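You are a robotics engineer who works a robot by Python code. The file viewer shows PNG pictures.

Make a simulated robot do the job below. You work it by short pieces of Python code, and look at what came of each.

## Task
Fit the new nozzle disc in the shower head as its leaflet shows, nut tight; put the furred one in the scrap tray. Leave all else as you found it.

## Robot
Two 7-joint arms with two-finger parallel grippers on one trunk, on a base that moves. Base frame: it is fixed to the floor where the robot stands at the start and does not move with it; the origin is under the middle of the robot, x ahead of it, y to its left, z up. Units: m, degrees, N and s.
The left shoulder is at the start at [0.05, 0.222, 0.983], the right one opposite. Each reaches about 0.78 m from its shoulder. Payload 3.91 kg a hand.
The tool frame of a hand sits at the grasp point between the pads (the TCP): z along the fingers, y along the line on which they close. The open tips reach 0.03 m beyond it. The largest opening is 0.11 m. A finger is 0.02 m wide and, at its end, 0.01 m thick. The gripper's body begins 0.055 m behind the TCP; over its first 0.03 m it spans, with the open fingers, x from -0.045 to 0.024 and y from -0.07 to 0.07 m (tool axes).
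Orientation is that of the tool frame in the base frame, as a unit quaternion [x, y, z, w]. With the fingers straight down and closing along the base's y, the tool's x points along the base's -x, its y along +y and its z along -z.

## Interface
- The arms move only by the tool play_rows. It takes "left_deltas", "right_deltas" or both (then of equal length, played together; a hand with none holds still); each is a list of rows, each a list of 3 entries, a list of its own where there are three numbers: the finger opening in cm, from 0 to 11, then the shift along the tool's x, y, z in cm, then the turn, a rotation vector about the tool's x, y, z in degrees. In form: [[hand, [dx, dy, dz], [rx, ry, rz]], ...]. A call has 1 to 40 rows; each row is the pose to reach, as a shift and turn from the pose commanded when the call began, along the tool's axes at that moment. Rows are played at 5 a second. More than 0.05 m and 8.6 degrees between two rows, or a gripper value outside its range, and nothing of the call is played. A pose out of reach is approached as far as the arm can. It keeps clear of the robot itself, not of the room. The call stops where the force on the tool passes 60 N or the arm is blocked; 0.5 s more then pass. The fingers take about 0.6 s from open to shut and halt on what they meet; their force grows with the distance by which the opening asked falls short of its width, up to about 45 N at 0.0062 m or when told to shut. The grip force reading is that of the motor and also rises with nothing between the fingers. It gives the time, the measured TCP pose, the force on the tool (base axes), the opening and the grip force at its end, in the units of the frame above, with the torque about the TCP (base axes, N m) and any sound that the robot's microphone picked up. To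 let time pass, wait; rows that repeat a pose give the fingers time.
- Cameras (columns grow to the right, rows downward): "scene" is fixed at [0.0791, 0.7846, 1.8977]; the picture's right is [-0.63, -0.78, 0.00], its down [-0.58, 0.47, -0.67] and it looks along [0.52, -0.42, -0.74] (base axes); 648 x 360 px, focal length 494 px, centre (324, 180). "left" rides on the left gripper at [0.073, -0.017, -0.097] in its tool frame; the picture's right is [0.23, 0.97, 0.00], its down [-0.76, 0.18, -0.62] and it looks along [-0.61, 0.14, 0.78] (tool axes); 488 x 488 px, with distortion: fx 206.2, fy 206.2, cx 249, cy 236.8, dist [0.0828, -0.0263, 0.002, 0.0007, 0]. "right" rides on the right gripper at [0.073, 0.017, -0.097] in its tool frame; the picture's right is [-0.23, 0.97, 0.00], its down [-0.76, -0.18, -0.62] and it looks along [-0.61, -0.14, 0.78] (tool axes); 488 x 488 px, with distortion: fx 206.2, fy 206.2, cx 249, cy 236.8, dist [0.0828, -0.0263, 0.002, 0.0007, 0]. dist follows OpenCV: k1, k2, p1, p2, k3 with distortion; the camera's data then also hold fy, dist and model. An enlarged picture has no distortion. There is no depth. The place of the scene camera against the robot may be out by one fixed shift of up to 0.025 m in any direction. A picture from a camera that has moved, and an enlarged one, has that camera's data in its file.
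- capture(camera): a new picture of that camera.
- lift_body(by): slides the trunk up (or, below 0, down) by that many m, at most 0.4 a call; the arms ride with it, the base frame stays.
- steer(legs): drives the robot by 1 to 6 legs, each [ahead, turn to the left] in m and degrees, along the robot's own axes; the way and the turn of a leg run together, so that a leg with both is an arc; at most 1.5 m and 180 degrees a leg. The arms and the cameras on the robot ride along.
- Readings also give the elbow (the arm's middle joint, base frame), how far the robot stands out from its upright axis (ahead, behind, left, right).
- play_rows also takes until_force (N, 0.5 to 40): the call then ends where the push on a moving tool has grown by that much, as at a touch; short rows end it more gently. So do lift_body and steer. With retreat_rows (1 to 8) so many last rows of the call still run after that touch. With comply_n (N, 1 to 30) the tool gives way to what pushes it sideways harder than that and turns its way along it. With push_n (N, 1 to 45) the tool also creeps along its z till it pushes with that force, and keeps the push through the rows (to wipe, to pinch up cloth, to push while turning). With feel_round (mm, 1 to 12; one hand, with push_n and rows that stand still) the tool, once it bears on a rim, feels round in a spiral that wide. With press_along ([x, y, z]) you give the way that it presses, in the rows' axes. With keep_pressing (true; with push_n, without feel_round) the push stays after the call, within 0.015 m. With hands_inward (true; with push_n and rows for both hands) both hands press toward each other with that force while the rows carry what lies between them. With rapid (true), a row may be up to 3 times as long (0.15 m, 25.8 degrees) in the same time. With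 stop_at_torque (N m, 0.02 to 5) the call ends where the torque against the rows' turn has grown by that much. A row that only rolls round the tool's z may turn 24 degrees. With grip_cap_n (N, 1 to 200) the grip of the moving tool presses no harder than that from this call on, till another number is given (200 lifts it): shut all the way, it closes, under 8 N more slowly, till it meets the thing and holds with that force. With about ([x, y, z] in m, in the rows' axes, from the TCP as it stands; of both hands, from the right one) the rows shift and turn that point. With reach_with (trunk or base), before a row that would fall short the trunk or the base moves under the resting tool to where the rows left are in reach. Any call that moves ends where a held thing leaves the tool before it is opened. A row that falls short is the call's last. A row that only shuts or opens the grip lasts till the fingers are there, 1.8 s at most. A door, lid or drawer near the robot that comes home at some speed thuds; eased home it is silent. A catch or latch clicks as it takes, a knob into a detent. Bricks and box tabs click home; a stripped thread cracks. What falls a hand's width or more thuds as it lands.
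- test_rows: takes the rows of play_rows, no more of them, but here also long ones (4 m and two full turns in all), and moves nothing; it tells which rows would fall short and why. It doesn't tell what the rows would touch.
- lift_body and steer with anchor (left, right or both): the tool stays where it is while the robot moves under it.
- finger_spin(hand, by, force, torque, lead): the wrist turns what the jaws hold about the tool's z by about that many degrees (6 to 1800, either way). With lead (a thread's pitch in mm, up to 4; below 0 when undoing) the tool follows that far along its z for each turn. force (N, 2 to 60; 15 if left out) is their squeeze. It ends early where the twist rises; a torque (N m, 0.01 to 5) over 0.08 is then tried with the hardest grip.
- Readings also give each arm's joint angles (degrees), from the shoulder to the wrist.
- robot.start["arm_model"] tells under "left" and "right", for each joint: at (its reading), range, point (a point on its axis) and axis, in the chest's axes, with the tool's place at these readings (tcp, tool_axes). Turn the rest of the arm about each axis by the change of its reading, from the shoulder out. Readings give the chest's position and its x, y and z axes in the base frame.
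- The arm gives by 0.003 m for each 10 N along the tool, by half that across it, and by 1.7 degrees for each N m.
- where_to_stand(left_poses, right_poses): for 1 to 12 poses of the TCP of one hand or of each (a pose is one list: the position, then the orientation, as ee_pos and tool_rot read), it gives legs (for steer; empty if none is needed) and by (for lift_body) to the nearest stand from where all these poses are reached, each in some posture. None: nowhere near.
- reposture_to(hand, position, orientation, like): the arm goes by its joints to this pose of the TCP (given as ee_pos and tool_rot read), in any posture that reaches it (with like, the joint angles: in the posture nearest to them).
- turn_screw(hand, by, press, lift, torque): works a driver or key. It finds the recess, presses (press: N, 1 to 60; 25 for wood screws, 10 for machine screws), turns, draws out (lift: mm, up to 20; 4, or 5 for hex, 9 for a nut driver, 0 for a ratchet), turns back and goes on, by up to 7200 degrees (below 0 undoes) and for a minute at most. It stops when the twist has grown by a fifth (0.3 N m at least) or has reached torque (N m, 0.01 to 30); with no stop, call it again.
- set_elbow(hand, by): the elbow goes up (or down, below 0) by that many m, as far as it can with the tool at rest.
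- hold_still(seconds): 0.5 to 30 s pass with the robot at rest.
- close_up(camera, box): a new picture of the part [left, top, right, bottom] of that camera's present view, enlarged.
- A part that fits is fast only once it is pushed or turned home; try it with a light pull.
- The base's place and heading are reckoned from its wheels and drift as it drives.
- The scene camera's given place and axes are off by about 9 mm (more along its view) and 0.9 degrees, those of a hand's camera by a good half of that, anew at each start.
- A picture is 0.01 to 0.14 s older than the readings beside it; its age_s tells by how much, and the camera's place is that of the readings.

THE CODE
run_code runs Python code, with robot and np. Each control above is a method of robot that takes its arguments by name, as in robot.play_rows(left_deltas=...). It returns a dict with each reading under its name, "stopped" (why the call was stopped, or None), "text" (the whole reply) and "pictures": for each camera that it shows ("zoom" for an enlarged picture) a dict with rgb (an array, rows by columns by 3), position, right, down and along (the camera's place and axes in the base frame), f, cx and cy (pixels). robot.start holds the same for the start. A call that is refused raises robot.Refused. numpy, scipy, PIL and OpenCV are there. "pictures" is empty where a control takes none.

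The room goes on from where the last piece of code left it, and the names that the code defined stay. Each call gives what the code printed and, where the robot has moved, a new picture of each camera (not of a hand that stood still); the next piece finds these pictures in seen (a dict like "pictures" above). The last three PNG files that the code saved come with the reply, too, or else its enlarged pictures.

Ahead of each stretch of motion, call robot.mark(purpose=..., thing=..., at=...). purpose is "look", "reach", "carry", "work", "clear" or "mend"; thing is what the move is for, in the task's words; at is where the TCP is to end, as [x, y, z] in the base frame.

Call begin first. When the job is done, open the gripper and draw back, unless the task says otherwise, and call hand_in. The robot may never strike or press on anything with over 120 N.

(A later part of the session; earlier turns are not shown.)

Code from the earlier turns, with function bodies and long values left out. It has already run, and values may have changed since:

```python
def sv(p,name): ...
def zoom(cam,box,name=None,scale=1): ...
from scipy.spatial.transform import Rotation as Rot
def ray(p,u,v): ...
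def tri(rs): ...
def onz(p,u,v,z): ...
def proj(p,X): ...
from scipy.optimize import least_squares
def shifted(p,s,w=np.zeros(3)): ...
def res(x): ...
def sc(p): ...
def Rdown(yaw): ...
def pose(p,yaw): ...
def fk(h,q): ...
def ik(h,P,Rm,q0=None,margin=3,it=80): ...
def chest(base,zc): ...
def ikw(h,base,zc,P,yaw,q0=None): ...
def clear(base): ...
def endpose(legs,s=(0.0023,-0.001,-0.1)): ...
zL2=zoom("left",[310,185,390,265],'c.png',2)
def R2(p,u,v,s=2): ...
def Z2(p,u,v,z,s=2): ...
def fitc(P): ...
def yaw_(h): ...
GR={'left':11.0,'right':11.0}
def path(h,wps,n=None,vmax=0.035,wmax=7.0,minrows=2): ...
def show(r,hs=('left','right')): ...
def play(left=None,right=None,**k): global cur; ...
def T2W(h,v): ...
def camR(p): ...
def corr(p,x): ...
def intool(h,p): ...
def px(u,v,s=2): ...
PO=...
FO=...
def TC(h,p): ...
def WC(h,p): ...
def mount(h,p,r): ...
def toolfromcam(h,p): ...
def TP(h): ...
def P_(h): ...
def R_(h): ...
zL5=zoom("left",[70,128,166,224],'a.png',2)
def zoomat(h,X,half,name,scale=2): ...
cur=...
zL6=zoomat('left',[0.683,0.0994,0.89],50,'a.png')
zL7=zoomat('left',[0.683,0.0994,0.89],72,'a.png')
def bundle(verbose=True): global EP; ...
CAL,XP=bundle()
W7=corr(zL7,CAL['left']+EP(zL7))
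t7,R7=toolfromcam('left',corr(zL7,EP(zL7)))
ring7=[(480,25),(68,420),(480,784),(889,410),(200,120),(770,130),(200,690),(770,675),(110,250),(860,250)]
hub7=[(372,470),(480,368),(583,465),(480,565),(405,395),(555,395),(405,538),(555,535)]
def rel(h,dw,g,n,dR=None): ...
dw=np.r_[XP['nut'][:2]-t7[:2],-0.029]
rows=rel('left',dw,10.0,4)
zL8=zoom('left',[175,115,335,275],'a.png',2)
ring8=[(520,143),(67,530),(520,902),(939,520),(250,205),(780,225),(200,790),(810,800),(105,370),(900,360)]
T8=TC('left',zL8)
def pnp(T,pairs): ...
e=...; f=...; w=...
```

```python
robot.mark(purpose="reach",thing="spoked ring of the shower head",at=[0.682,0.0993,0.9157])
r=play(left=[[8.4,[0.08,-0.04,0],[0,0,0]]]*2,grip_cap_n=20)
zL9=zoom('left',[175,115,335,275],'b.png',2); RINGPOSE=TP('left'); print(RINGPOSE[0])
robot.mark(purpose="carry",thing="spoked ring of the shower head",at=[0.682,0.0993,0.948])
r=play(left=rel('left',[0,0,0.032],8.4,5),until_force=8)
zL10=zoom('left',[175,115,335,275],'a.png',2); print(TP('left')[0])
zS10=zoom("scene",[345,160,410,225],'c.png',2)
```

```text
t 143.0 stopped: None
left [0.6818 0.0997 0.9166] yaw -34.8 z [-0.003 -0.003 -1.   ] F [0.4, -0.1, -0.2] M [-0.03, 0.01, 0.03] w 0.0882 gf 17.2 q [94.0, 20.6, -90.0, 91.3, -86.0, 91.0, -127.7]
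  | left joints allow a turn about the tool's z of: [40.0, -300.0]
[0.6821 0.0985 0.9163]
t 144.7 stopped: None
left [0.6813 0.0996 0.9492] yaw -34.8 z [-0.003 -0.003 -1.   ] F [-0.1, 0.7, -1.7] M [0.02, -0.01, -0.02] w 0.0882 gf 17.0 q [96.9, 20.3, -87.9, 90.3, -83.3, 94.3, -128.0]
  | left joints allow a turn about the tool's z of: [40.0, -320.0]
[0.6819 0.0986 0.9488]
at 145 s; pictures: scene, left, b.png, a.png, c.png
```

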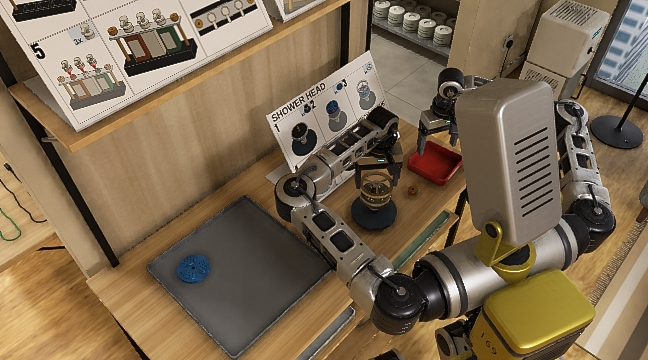

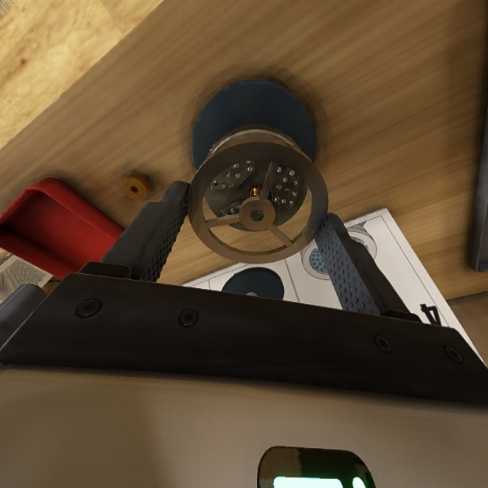

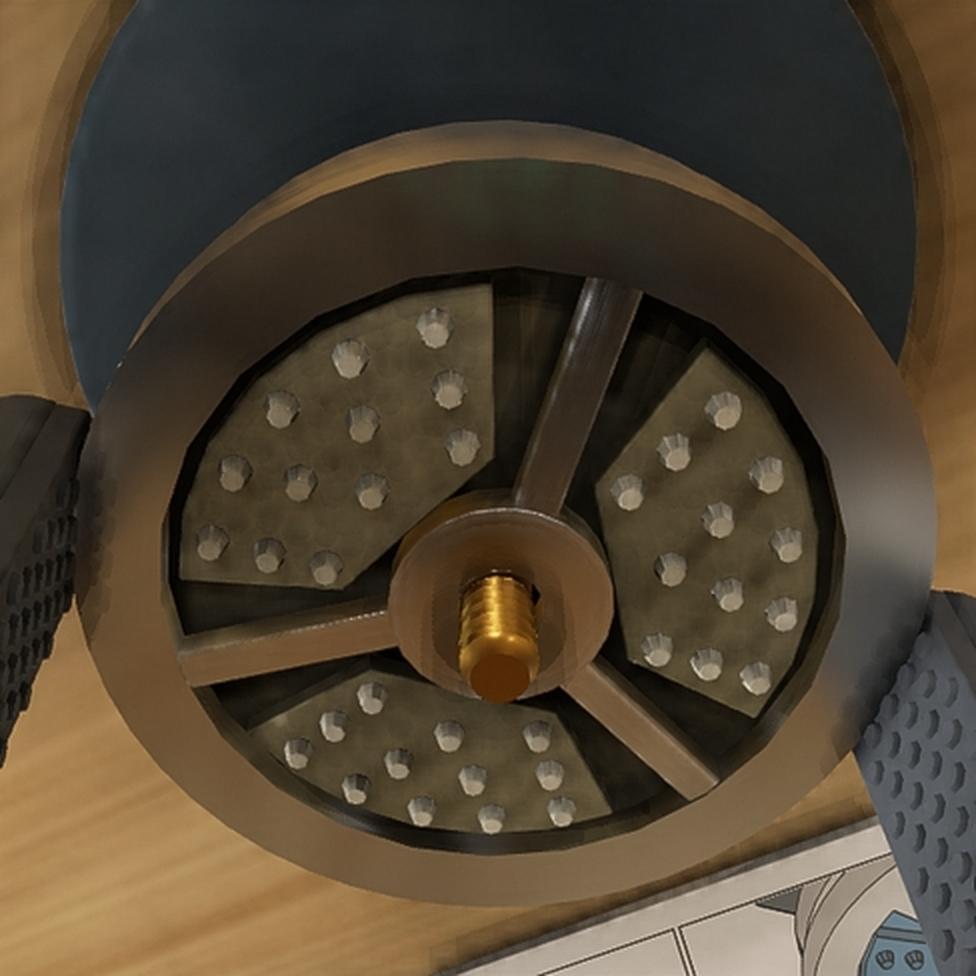

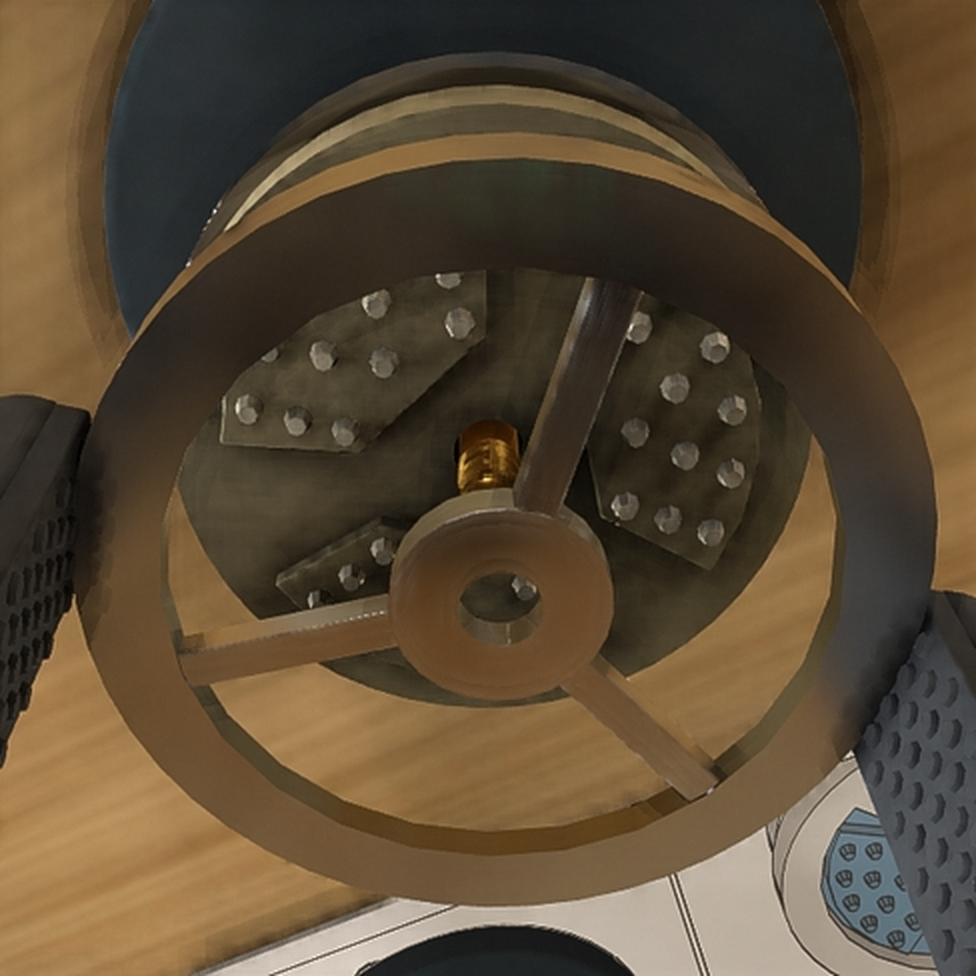

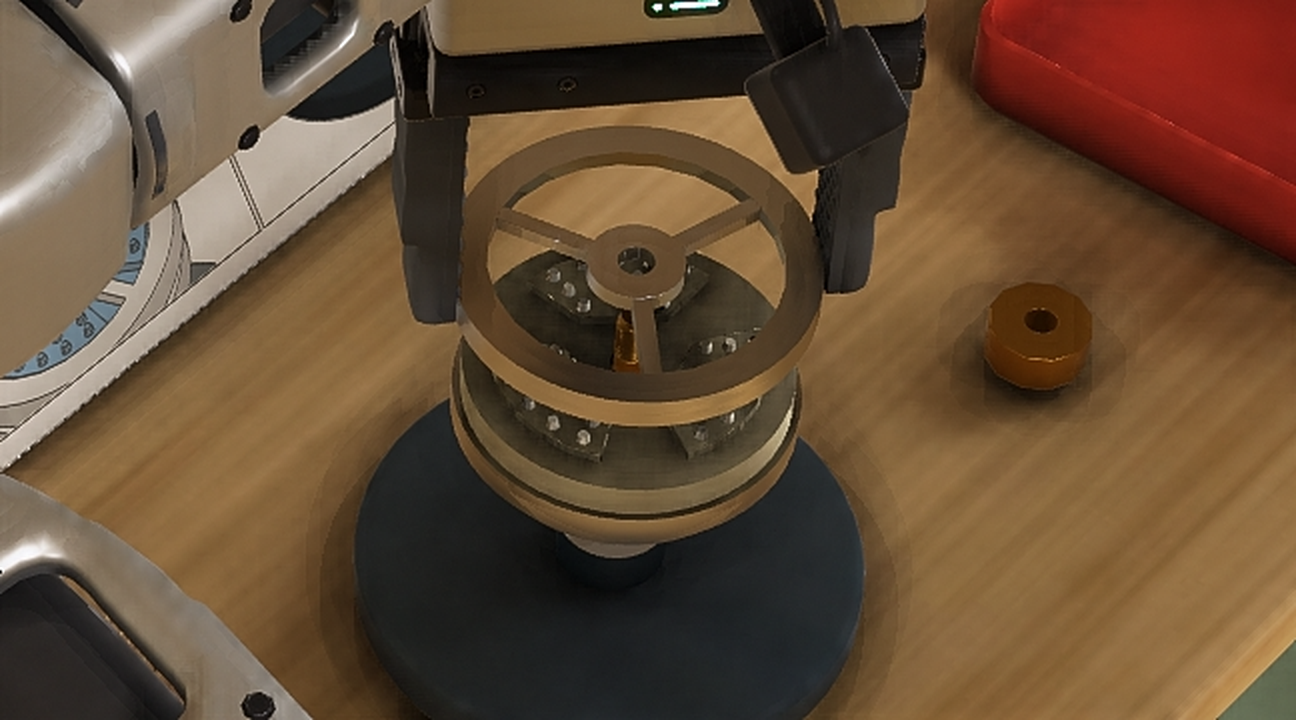

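```python
L=path('left',[([0.683,0.15,0.962],-35,8.4),([0.697,0.37,0.93],-35,8.4),([0.70,0.42,0.852],-35,8.4)],vmax=0.03)
n=len(L)
Rr=[[9.0,[0,0,0],[0,0,0]]]*3+path('right',[([0.675,0.06,0.972],-20,10),([0.682,0.0993,0.945],-20,10)],n=n-3)
print(n,robot.test_rows(left_deltas=L,right_deltas=Rr)['text'])
robot.mark(purpose="carry",thing="spoked ring of the shower head",at=[0.70,0.42,0.835])
r=play(left=L,right=Rr)
print(TP('left')[0],TP('right')[0])
r=play(left=rel('left',[0,0,-0.026],8.4,8),until_force=3)
RINGSPOT=TP('left'); print(RINGSPOT[0])
zL11=zoom('left',[175,115,335,275],'a.png',2)
zR11=zoomat('right',[0.682,0.0993,0.887],72,'b.png')
zS11=zoom("scene",[345,160,410,225],'c.png',2)
```

```text
16 every row is in reach
t 148.3 stopped: None
left [0.7001 0.4223 0.8544] yaw -34.8 z [ 0.006  0.    -1.   ] F [-0.4, 0.4, -0.9] M [-0.03, 0.04, 0.02] w 0.0882 gf 16.5 q [85.0, 78.0, -91.8, 114.1, -93.9, 84.3, -162.1]
right [0.6806 0.0998 0.9423] yaw -20.1 z [-0.005  0.005 -1.   ] F [1.1, -0.1, -0.1] M [0.0, -0.02, 0.0] w 0.0994 gf 0.1 q [93.5, 4.8, -84.9, 78.0, -87.4, 95.9, -102.8]
  | left joints allow a turn about the tool's z of: [10.0, -330.0]
  | right joints allow a turn about the tool's z of: [270.0, -60.0]
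[0.6993 0.4205 0.8541] [0.6811 0.0995 0.9422]
t 150.1 stopped: stopped in row 7 (left hand): the force on the tool changed by as much as was asked; the commanded pose now lies on the row's line, as far along as the tool got
left [0.6995 0.4201 0.8356] yaw -34.8 z [ 0.004  0.001 -1.   ] F [0.8, 0.8, 0.3] M [-0.02, 0.03, 0.01] w 0.0881 gf 16.8 q [82.6, 77.4, -92.7, 113.7, -95.7, 81.5, -161.6]
  | left joints allow a turn about the tool's z of: [10.0, -330.0]
  | stopped in row 7 (left hand): the force on the tool changed by as much as was asked; the commanded pose now lies on the row's line, as far along as the tool got
[0.6985 0.4195 0.8357]
at 150 s; pictures: scene, right, left, a.png, b.png, c.png
```

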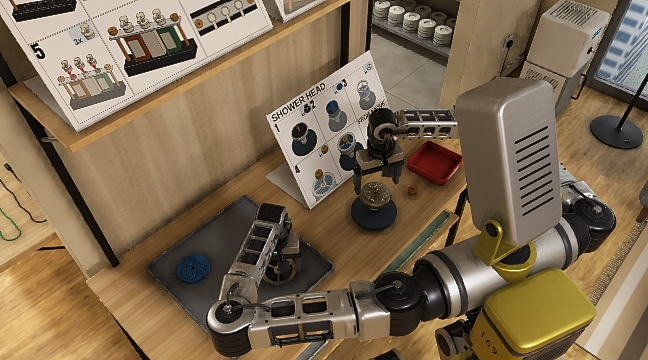

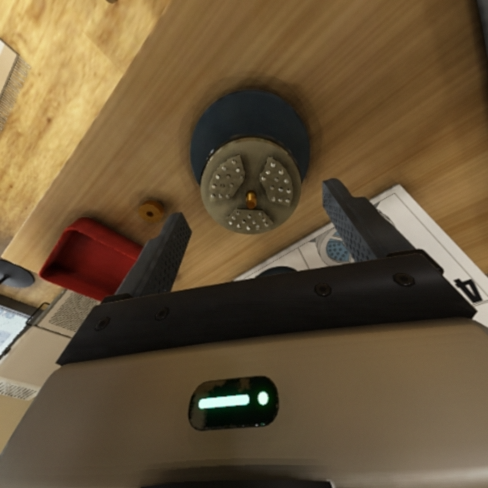

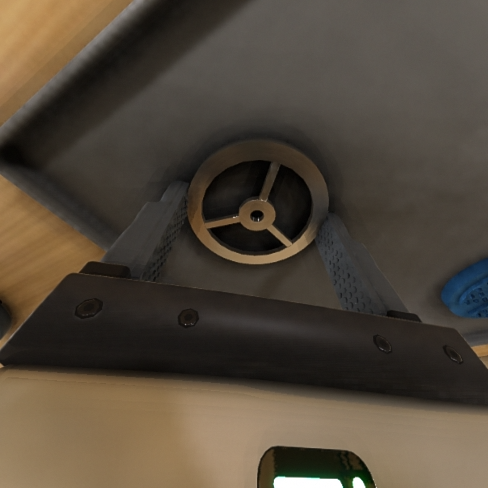

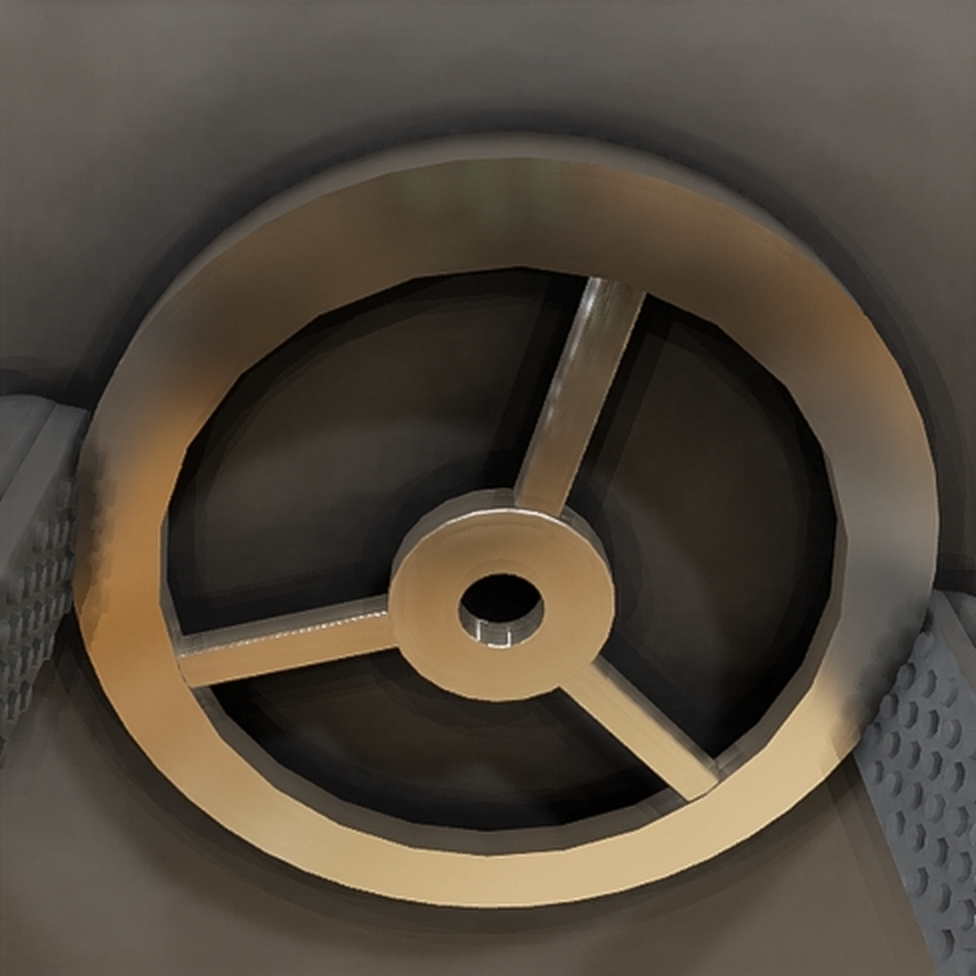

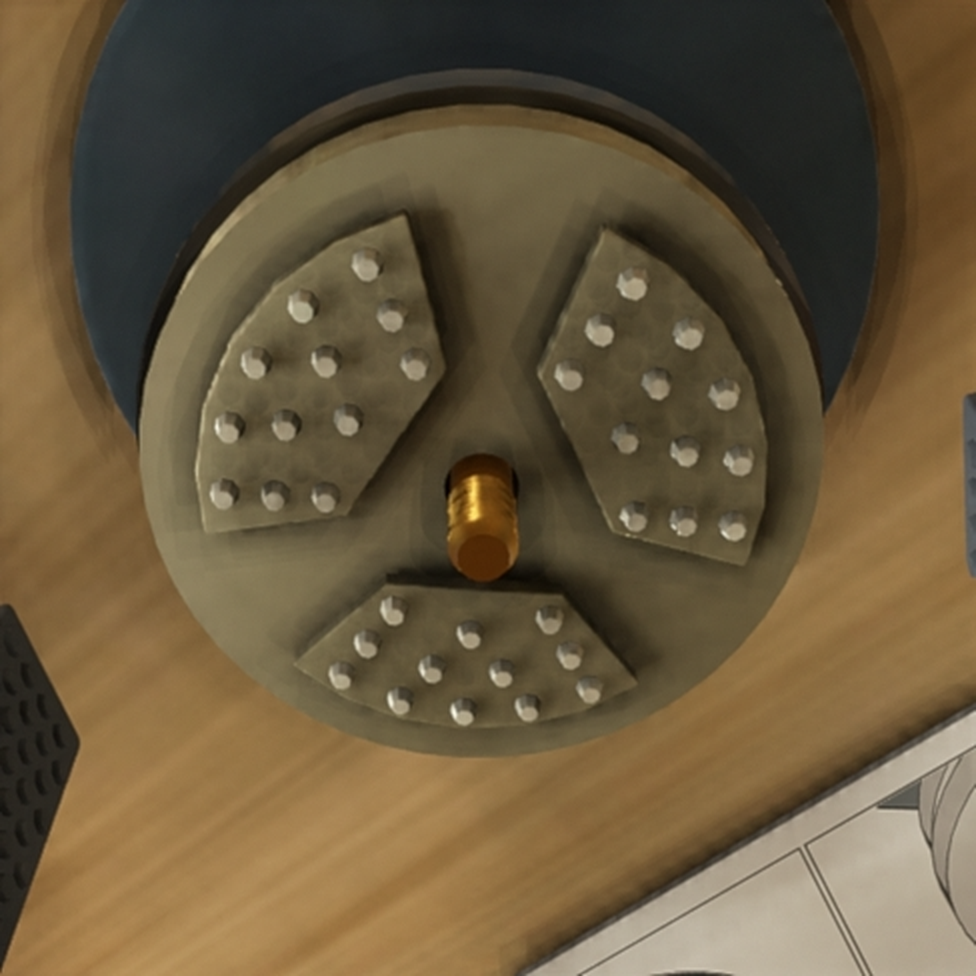

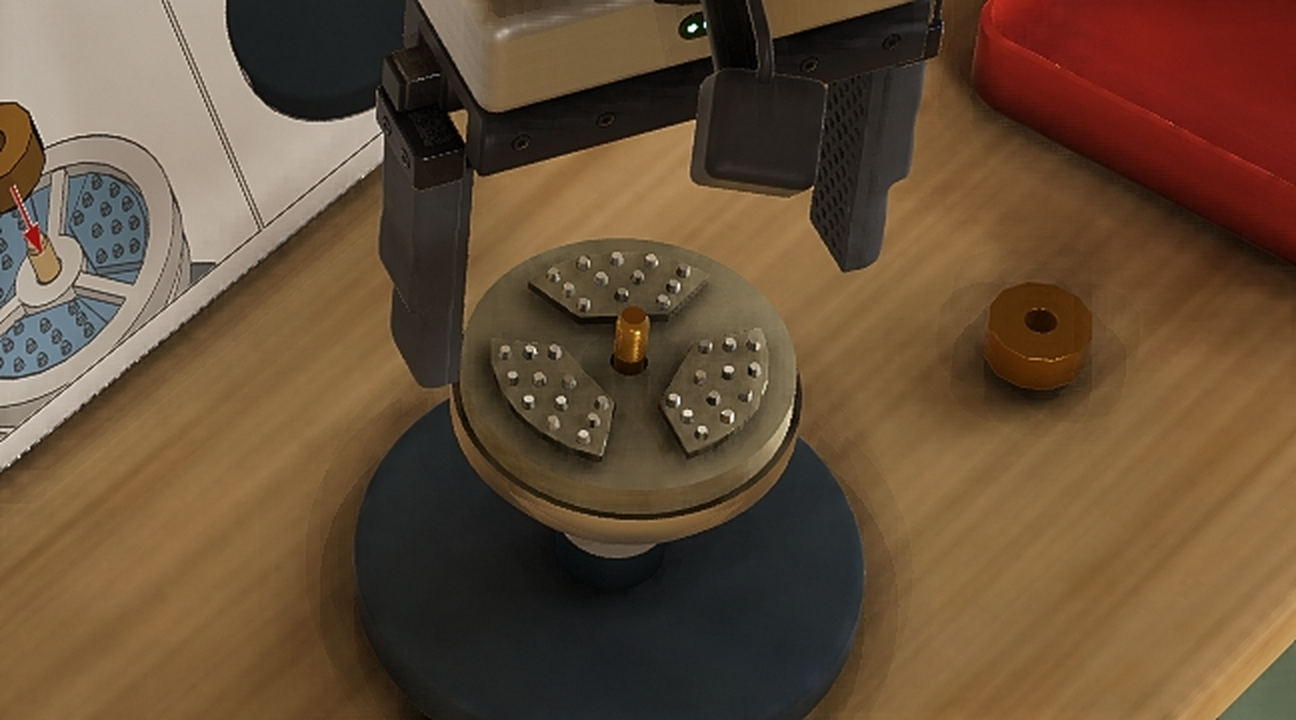

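```python
def pnp(T,pairs,yaw,z0=0.03):
    X=np.array([XP[k] for k,_ in pairs]); c=X.mean(0); rays=[ray(T,*px(*uv)) for _,uv in pairs]
    F=lambda x,W:Rot.from_rotvec(x[3:]).apply(Rdown(yaw).inv().apply(np.array(W)-c))+x[:3]
    def res(x):
        Y=F(x,X); return np.r_[np.concatenate([np.cross(Y[i]-o,d) for i,(o,d) in enumerate(rays)])*1e3,x[3:5]*10]
    s=least_squares(res,[0,0,z0,0,0,0],x_scale=1e-3); x=s.x
    return (lambda W:F(x,W)),np.degrees(x[3:]),np.abs(s.fun).max()
T11=TC('right',zR11)
f,w,e=pnp(T11,[('c1',(405,213)),('c2',(605,229)),('c3',(204,532)),('c4',(745,566)),('n1',(367,267)),('n2',(733,529)),('n3',(589,692)),('n4',(340,678)),('stud',(483,558))],-20,0.05)
print(w,e,f([0.6818,0.0993,0.8876]),f(XP['stud']))
d11=[(483,126),(140,440),(483,757),(824,440),(250,203),(720,207),(240,665),(730,662)]
for z in (0.052,0.054,0.056): print(z,fitc([Z2(T11,*p,z) for p in d11]),Z2(T11,483,487,z))
for z in (0.062,0.064,0.066): print('bottom',z,Z2(T11,483,104,z),'body',Z2(T11,483,86,z))
# new disc from the scene camera
zD=zoom("scene",[160,240,230,295],'a.png',2)
print(onz(sc(zD),*px(626,364),0.8125))
```

```text
[ 0.295  -0.1681  0.0856] 0.29779467081953587 [-0.0007 -0.0003  0.0539] [-0.0009 -0.0004  0.0371]
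0.052 (array([0.0002, 0.0001]), np.float64(0.040497243096156696), np.float64(0.00025615452299750086)) [0.0002 0.0001 0.052 ]
0.054 (array([-0.0008, -0.0001]), np.float64(0.04102526933581655), np.float64(0.00025949441231364387)) [-0.0008 -0.0001  0.054 ]
0.056 (array([-0.0018, -0.0003]), np.float64(0.041553295575476434), np.float64(0.000262834301629788)) [-0.0018 -0.0003  0.056 ]
bottom 0.062 [0.0392 0.0092 0.062 ] body [0.0409 0.0096 0.062 ]
bottom 0.064 [0.0387 0.0091 0.064 ] body [0.0405 0.0095 0.064 ]
bottom 0.066 [0.0383 0.009  0.066 ] body [0.04   0.0094 0.066 ]
[0.8348 0.5893 0.8125]
at 150 s; pictures: a.png
```

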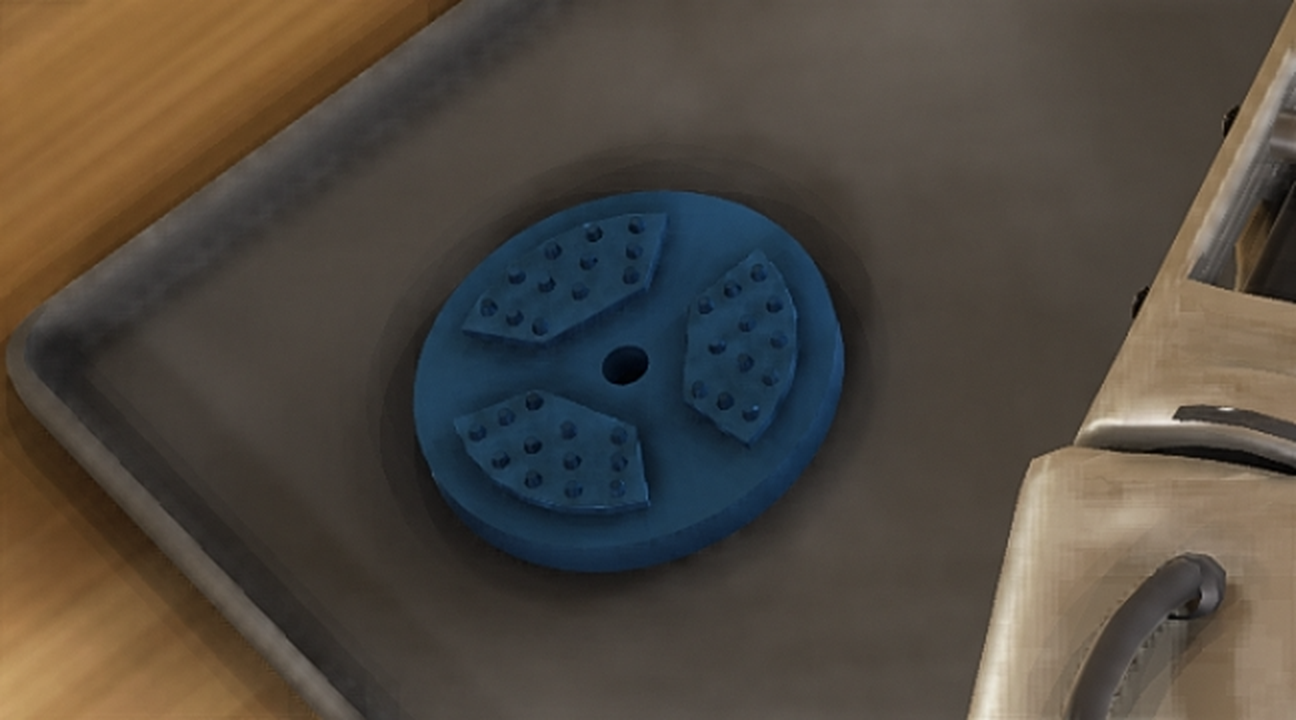

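```python
Sd=sc(zD); C=onz(Sd,*px(626,364),0.8125)
def gapangle(pairs,T,z,C=None):
    M=np.array([(Z2(T,*a,z)+Z2(T,*b,z))/2 for a,b in pairs]); c=M.mean(0)
    a=np.arctan2(M[:,1]-c[1],M[:,0]-c[0]); return np.degrees(np.angle(np.exp(3j*a).mean()))/3,c,np.degrees(a)
print(gapangle([((462,331),(455,420)),((667,213),(757,251)),((750,443),(649,503))],Sd,0.8155))
print('old (right cam)',gapangle([((405,213),(605,229)),((204,532),(295,665)),((745,566),(637,681))],WC('right',zR11),0.8905))
print('old (scene)',gapangle([((528,283),(491,339)),((711,277),(761,327)),((601,456),(692,453))],sc(zS11),0.8905))
GR['left']=8.4
L0=[[10.2,[0,0,0],[0,0,0]]]; GR['left']=10.2
t=RINGSPOT[0]
L=L0+path('left',[(t+[0,0,0.035],-34.8,10.2),([0.79,0.535,0.895],5,10.2),([0.838,0.589,0.87],25,10.2)],vmax=0.03)
n=len(L); print(n)
Rt=R_('right'); dw=Rt.apply([-0.0008,-0.0002,0])+[0,0,-0.0305]
Rr=rel('right',dw,9.4,5); Rr=Rr+[Rr[-1]]*(n-5)
print(robot.test_rows(left_deltas=L,right_deltas=Rr)['text'])
```

```text
(np.float64(57.46309608246045), array([0.834 , 0.5896, 0.8155]), array([ 57.1532, -62.2377, 177.4738]))
old (right cam) (np.float64(22.668153316779968), array([0.6818, 0.0988, 0.8905]), array([142.5541, -97.1959,  22.6462]))
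old (scene) (np.float64(23.419134724268343), array([0.6777, 0.1033, 0.8905]), array([ 23.8763, -97.0885, 143.4695]))
14
every row is in reach
at 150 s; pictures: scene
```

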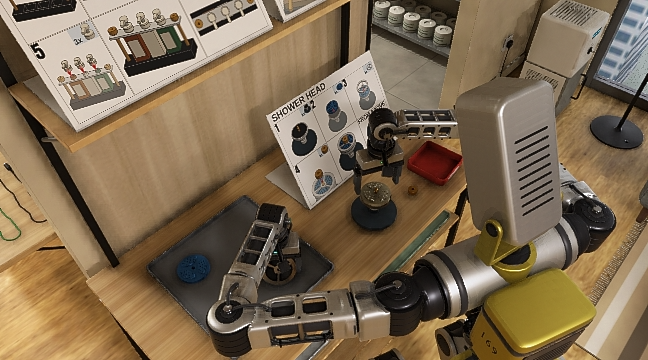

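```python
GR['left']=10.2
L=L0+path('left',[(t+[0,0,0.035],-34.8,10.2),([0.79,0.535,0.89],0,10.2),([0.838,0.585,0.868],14,10.0)],vmax=0.03)
n=len(L); Rr=rel('right',dw,9.4,5); Rr=Rr+[Rr[-1]]*(n-5)
print(robot.test_rows(left_deltas=L,right_deltas=Rr)['text'])
robot.mark(purpose="reach",thing="furred nozzle disc",at=[0.6818,0.0993,0.9115])
r=play(left=L,right=Rr)
print(TP('left')[0],TP('right')[0])
zR12=zoom('right',[170,120,330,280],'b.png',2)
zL12=zoomat('left',[0.838,0.585,0.8125],72,'a.png')
zS12=zoom("scene",[345,160,410,225],'c.png',2)
```

```text
every row is in reach
t 153.0 stopped: None
left [0.8391 0.5861 0.869 ] yaw 13.9 z [-0.002  0.002 -1.   ] F [0.5, 0.2, -0.5] M [0.01, 0.0, -0.01] w 0.1008 gf 0.0 q [85.9, 67.8, -88.6, 59.3, -90.2, 87.4, -158.3]
right [0.6825 0.0998 0.9136] yaw -20.1 z [-0.005  0.005 -1.   ] F [-0.1, 0.0, -0.3] M [-0.03, 0.02, -0.02] w 0.0937 gf 0.1 q [90.7, 5.0, -86.9, 78.4, -89.6, 93.1, -102.9]
  | left joints allow a turn about the tool's z of: [10.0, -330.0]
  | right joints allow a turn about the tool's z of: [270.0, -60.0]
[0.838  0.5858 0.8683] [0.6836 0.1002 0.9119]
at 153 s; pictures: scene, right, left, b.png, a.png, c.png
```

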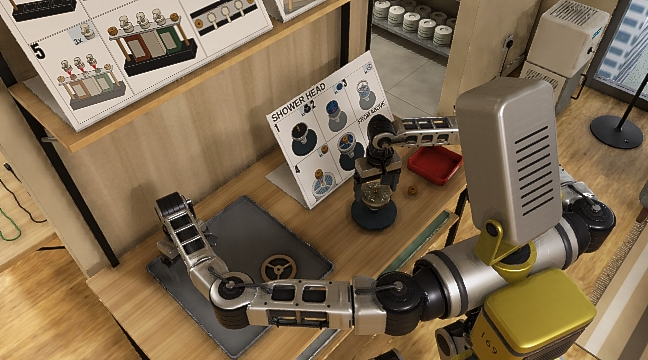

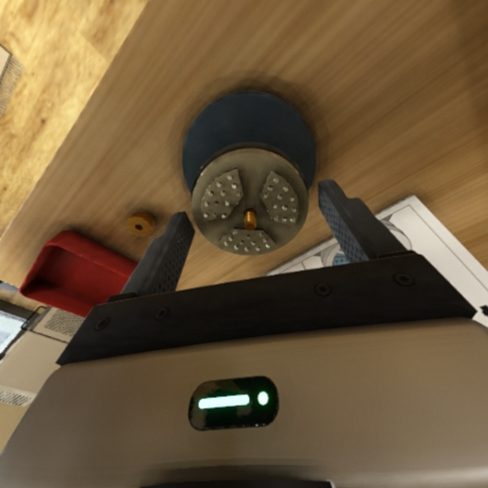

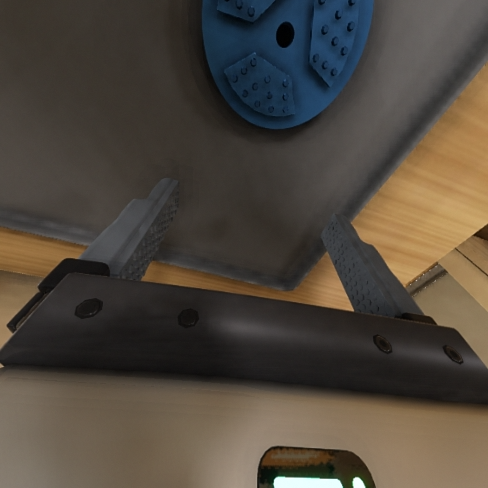

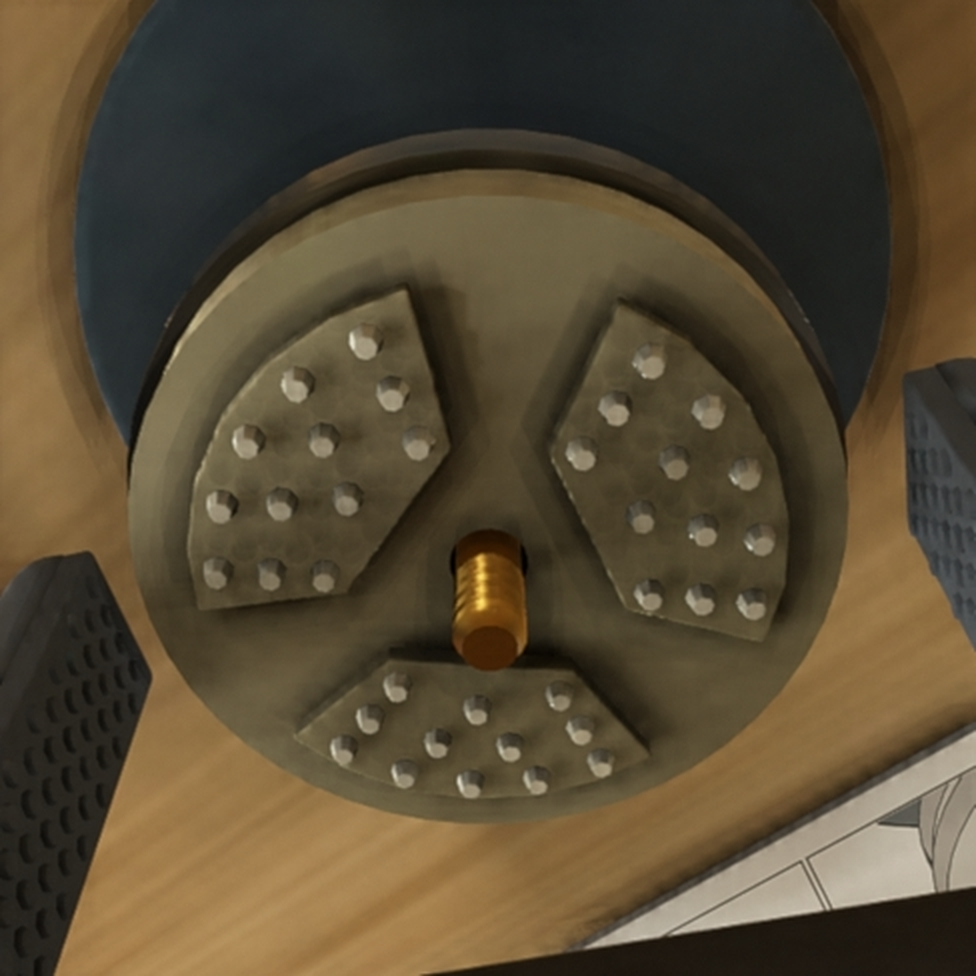

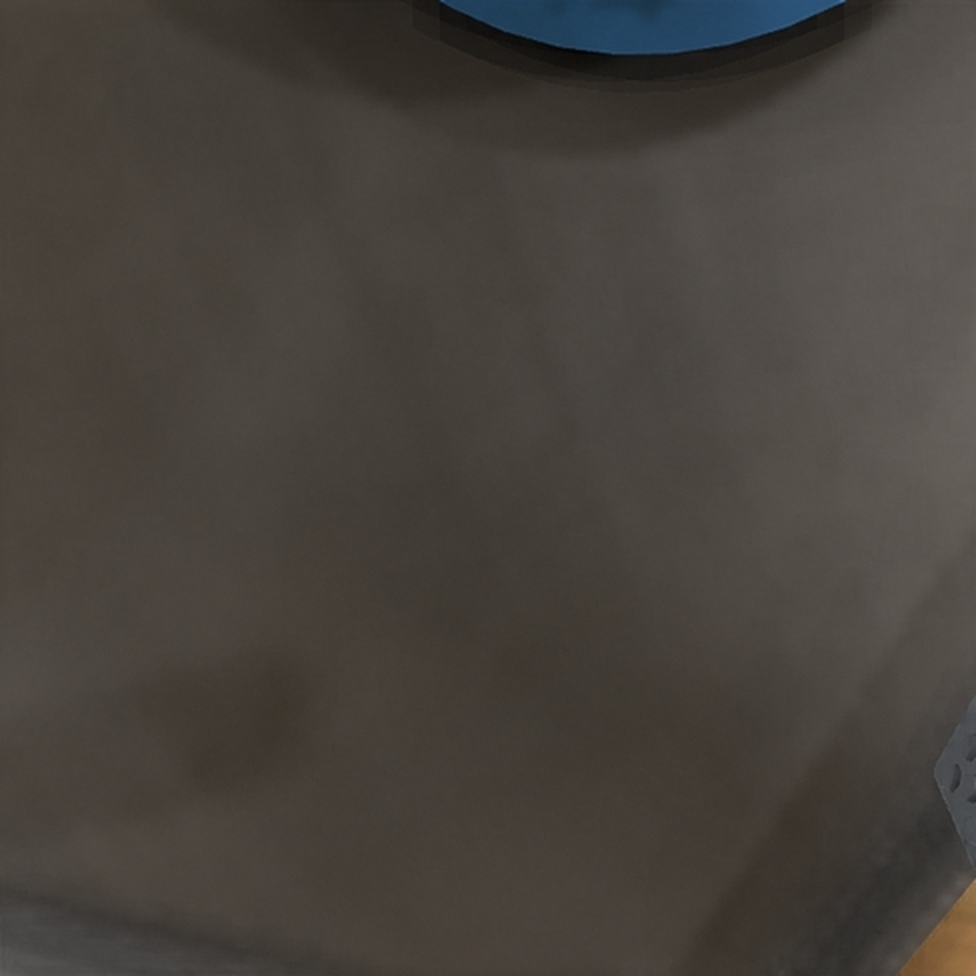

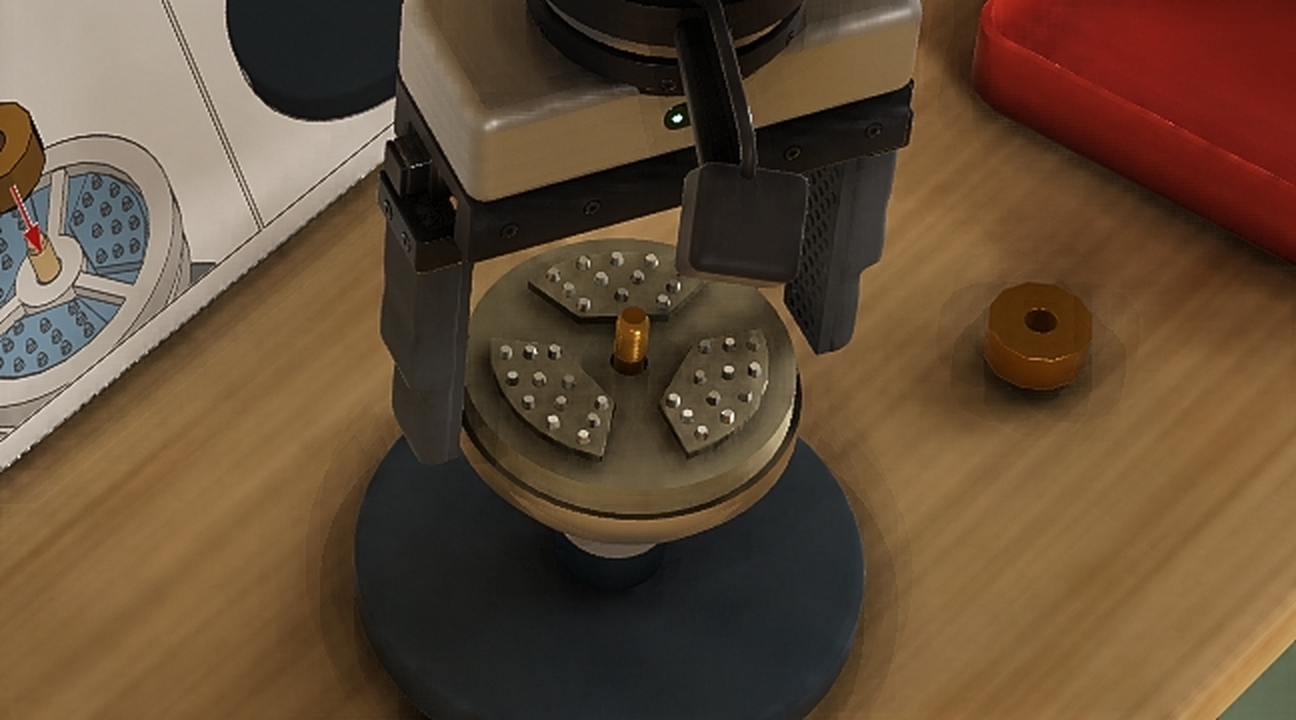

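```python
pl=robot.capture(camera='left')['pictures']['left']; W=WC('left',pl)
print({k:v for k,v in pl.items() if k!='rgb'})
print('hole',onz(W,285,34,0.8125),'rim',onz(W,277,129,0.8125),onz(W,202,20,0.8125),onz(W,372,10,0.8125),'tray corner',onz(W,292,290,0.815))
print('earlier',Z2(WC('left',zL2),460,440,0.8125))
zS13=zoom("scene",[130,180,290,320],'c.png',2)
zL13=zoom('left',[200,0,380,150],'a.png',2)
pp=np.array([r_[1] for r_ in L]); print(pp.round(1))
```

```text
{'position': array([0.7714, 0.5517, 0.9654]), 'right': array([-0.4541,  0.891 ,  0.0017]), 'down': array([0.6985, 0.3548, 0.6215]), 'along': array([ 0.5531,  0.2834, -0.7834]), 'f': 206.2, 'cx': 249.0, 'cy': 236.8, 'fy': 206.2, 'dist': array([ 0.0828, -0.0263,  0.002 ,  0.0007,  0.    ]), 'model': 'radial', 'age_s': 0.034}
hole [0.7561 0.5578 0.8125] rim [0.7928 0.5767 0.8125] [0.7704 0.5198 0.8125] [0.7311 0.5898 0.8125] tray corner [0.9219 0.6771 0.815 ]
earlier [0.8348 0.5862 0.8125]
[[ 0.   0.   0. ]
 [-0.   0.  -1.9]
 [-0.   0.  -3.5]
 [-0.   0.7 -4.1]
 [-0.1  2.9 -4.6]
 [-0.3  6.1 -5. ]
 [-0.5  9.9 -5.3]
 [-0.8 13.3 -5.4]
 [-1.1 16.  -5.3]
 [-1.4 18.2 -4.7]
 [-1.7 20.1 -3.9]
 [-2.  21.6 -3.2]]
at 153 s; pictures: c.png, a.png
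```

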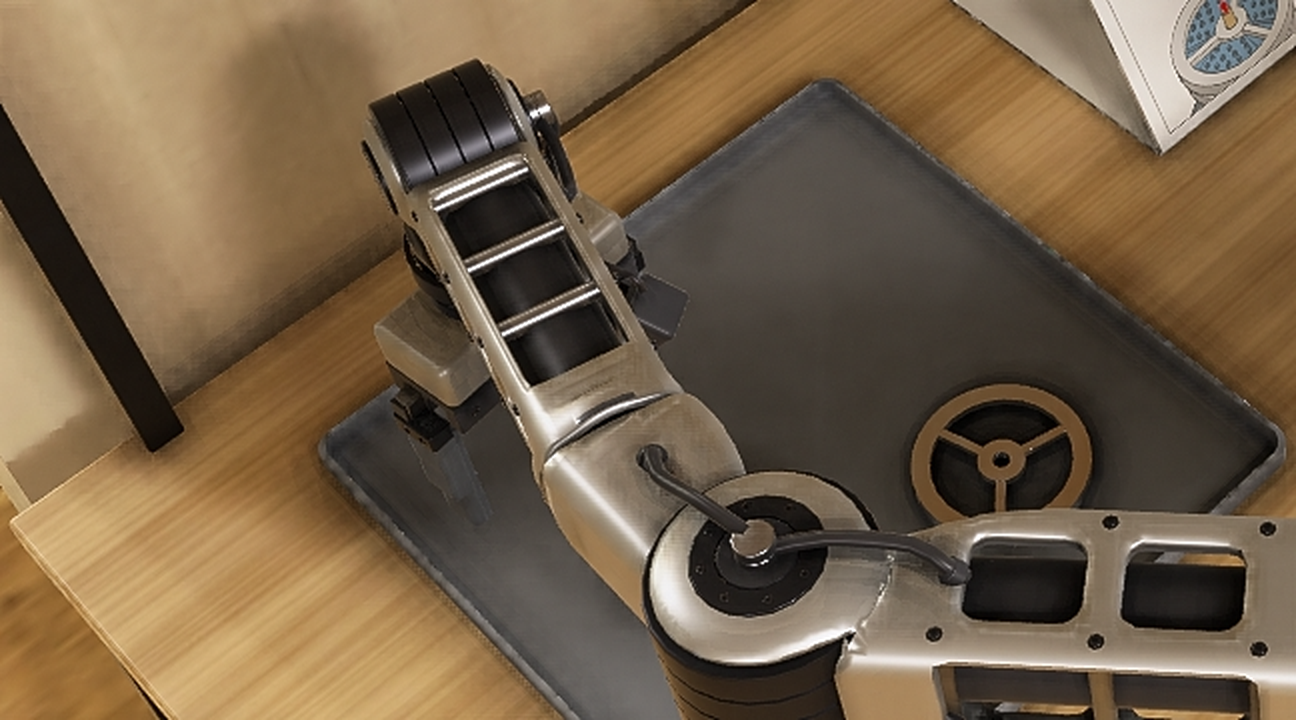

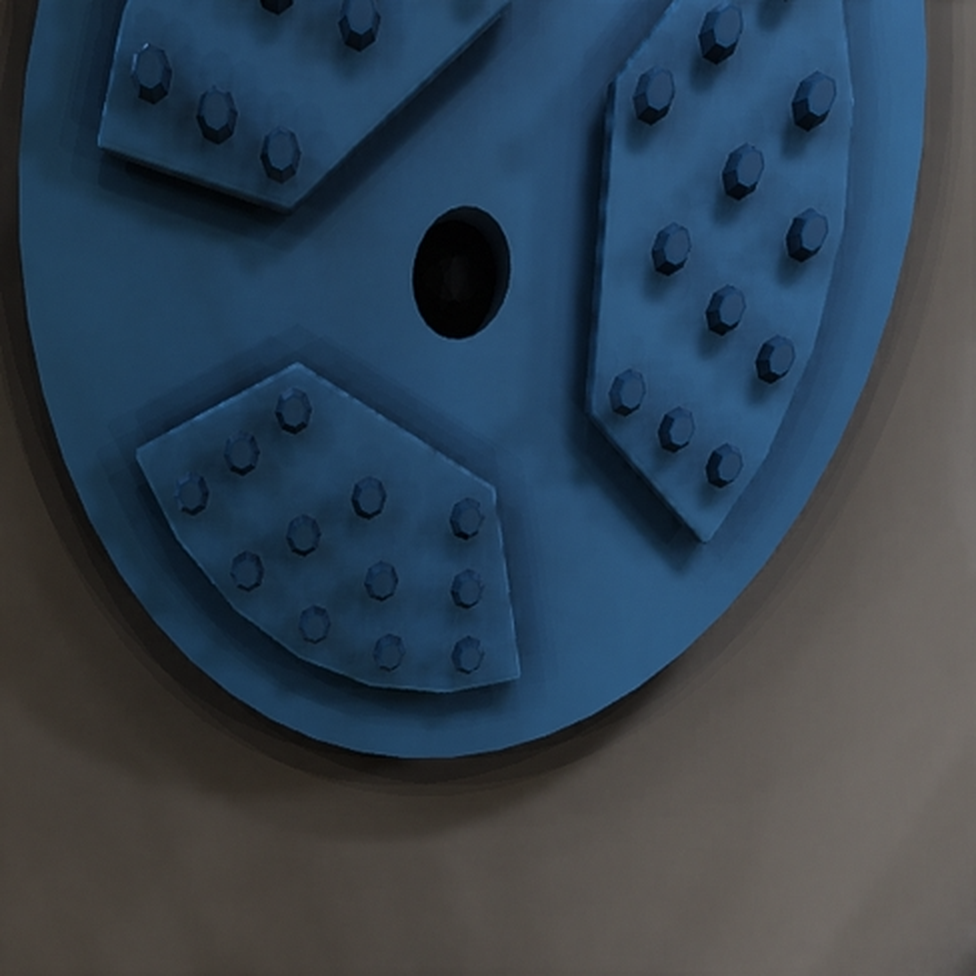

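```python
W13=WC('left',zL13)
rim13=[(20,200),(60,470),(190,665),(410,758),(640,690),(830,460),(915,200),(926,40)]
for z in (0.810,0.8125,0.815): print(z,fitc([Z2(W13,*p,z) for p in rim13]),Z2(W13,461,272,z))
C=Z2(W13,461,272,0.8125)
for a,b in (((99,147),(136,451)),((520,677),(707,541))):
    m=(Z2(W13,*a,0.8155)+Z2(W13,*b,0.8155))/2-C; print(np.degrees(np.arctan2(m[1],m[0])),np.linalg.norm(m[:2]))
T12=TC('right',zR12)
f,w,e=pnp(T12,[('c1',(406,289)),('c2',(620,298)),('c3',(199,609)),('c4',(764,641)),('n1',(366,346)),('n2',(751,607)),('n3',(601,766)),('n4',(343,752)),('stud',(490,647))],-20,0.025)
print(w,e,f([0.6818,0.0993,0.8876]),f(XP['stud']))
print('ring',onz(sc(zS13),*px(1001,460),0.8125))
```

```text
0.81 (array([0.7564, 0.5583]), np.float64(0.041711827563211484), np.float64(0.0002468309402179438)) [0.756  0.5581 0.81  ]
0.8125 (array([0.7567, 0.5581]), np.float64(0.04101169379600421), np.float64(0.00024268787849815937)) [0.7563 0.558  0.8125]
0.815 (array([0.757 , 0.5579]), np.float64(0.0403115600288044), np.float64(0.00023854481677845464)) [0.7566 0.5578 0.815 ]
-57.86360915401499 0.03190360483620237
61.6918079476896 0.03201997097205534
[ 0.5342 -0.6302 -0.0171] 0.5346997854386513 [ 0.0001 -0.0011  0.0246] [ 0.0001 -0.0012  0.0078]
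ring [0.6917 0.4236 0.8125]
at 153 s; pictures: none, as the robot has not moved
```

```python
L=path('left',[([0.7565,0.558,0.866],14,9.8)],n=4)
Rr=[[8.6,[0,-0.08,0.07],[0,0,0]]]+[[7.6,[0,-0.08,0.07],[0,0,0]]]*3
robot.mark(purpose="reach",thing="furred nozzle disc",at=[0.6818,0.0993,0.9113])
r=play(left=L,right=Rr,grip_cap_n=20)
zL14=zoomat('left',[0.7565,0.558,0.8125],72,'a.png')
if 0.077<cur['right_grip_width']<0.083:
    robot.mark(purpose="carry",thing="furred nozzle disc",at=[0.6818,0.0993,0.95])
    r=play(right=rel('right',[0,0,0.039],7.6,6),until_force=8)
zR13=zoom('right',[170,120,330,280],'b.png',2)
zS14=zoom("scene",[345,160,410,225],'c.png',2)
```

```text
t 154.2 stopped: None
left [0.7567 0.5583 0.8672] yaw 13.9 z [-0.     0.004 -1.   ] F [0.0, -0.6, -0.1] M [0.0, 0.03, 0.01] w 0.0983 gf 0.0 q [84.0, 83.6, -88.0, 90.0, -90.8, 86.2, -143.3]
right [0.683  0.099  0.9113] yaw -20.1 z [-0.005  0.005 -1.   ] F [0.1, 0.1, 0.3] M [-0.03, -0.02, -0.01] w 0.0792 gf 17.3 q [90.6, 5.2, -86.9, 78.4, -89.7, 93.0, -103.1]
  | left joints allow a turn about the tool's z of: [20.0, -310.0]
  | right joints allow a turn about the tool's z of: [270.0, -60.0]
t 156.1 stopped: None
right [0.6817 0.0987 0.9511] yaw -19.9 z [-0.005  0.005 -1.   ] F [0.2, -0.1, -0.8] M [0.0, 0.0, -0.01] w 0.0791 gf 16.7 q [94.3, 4.8, -84.3, 77.6, -86.7, 96.6, -103.2]
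  | right joints allow a turn about the tool's z of: [300.0, -60.0]
at 156 s; pictures: scene, right, left, a.png, b.png, c.png
```

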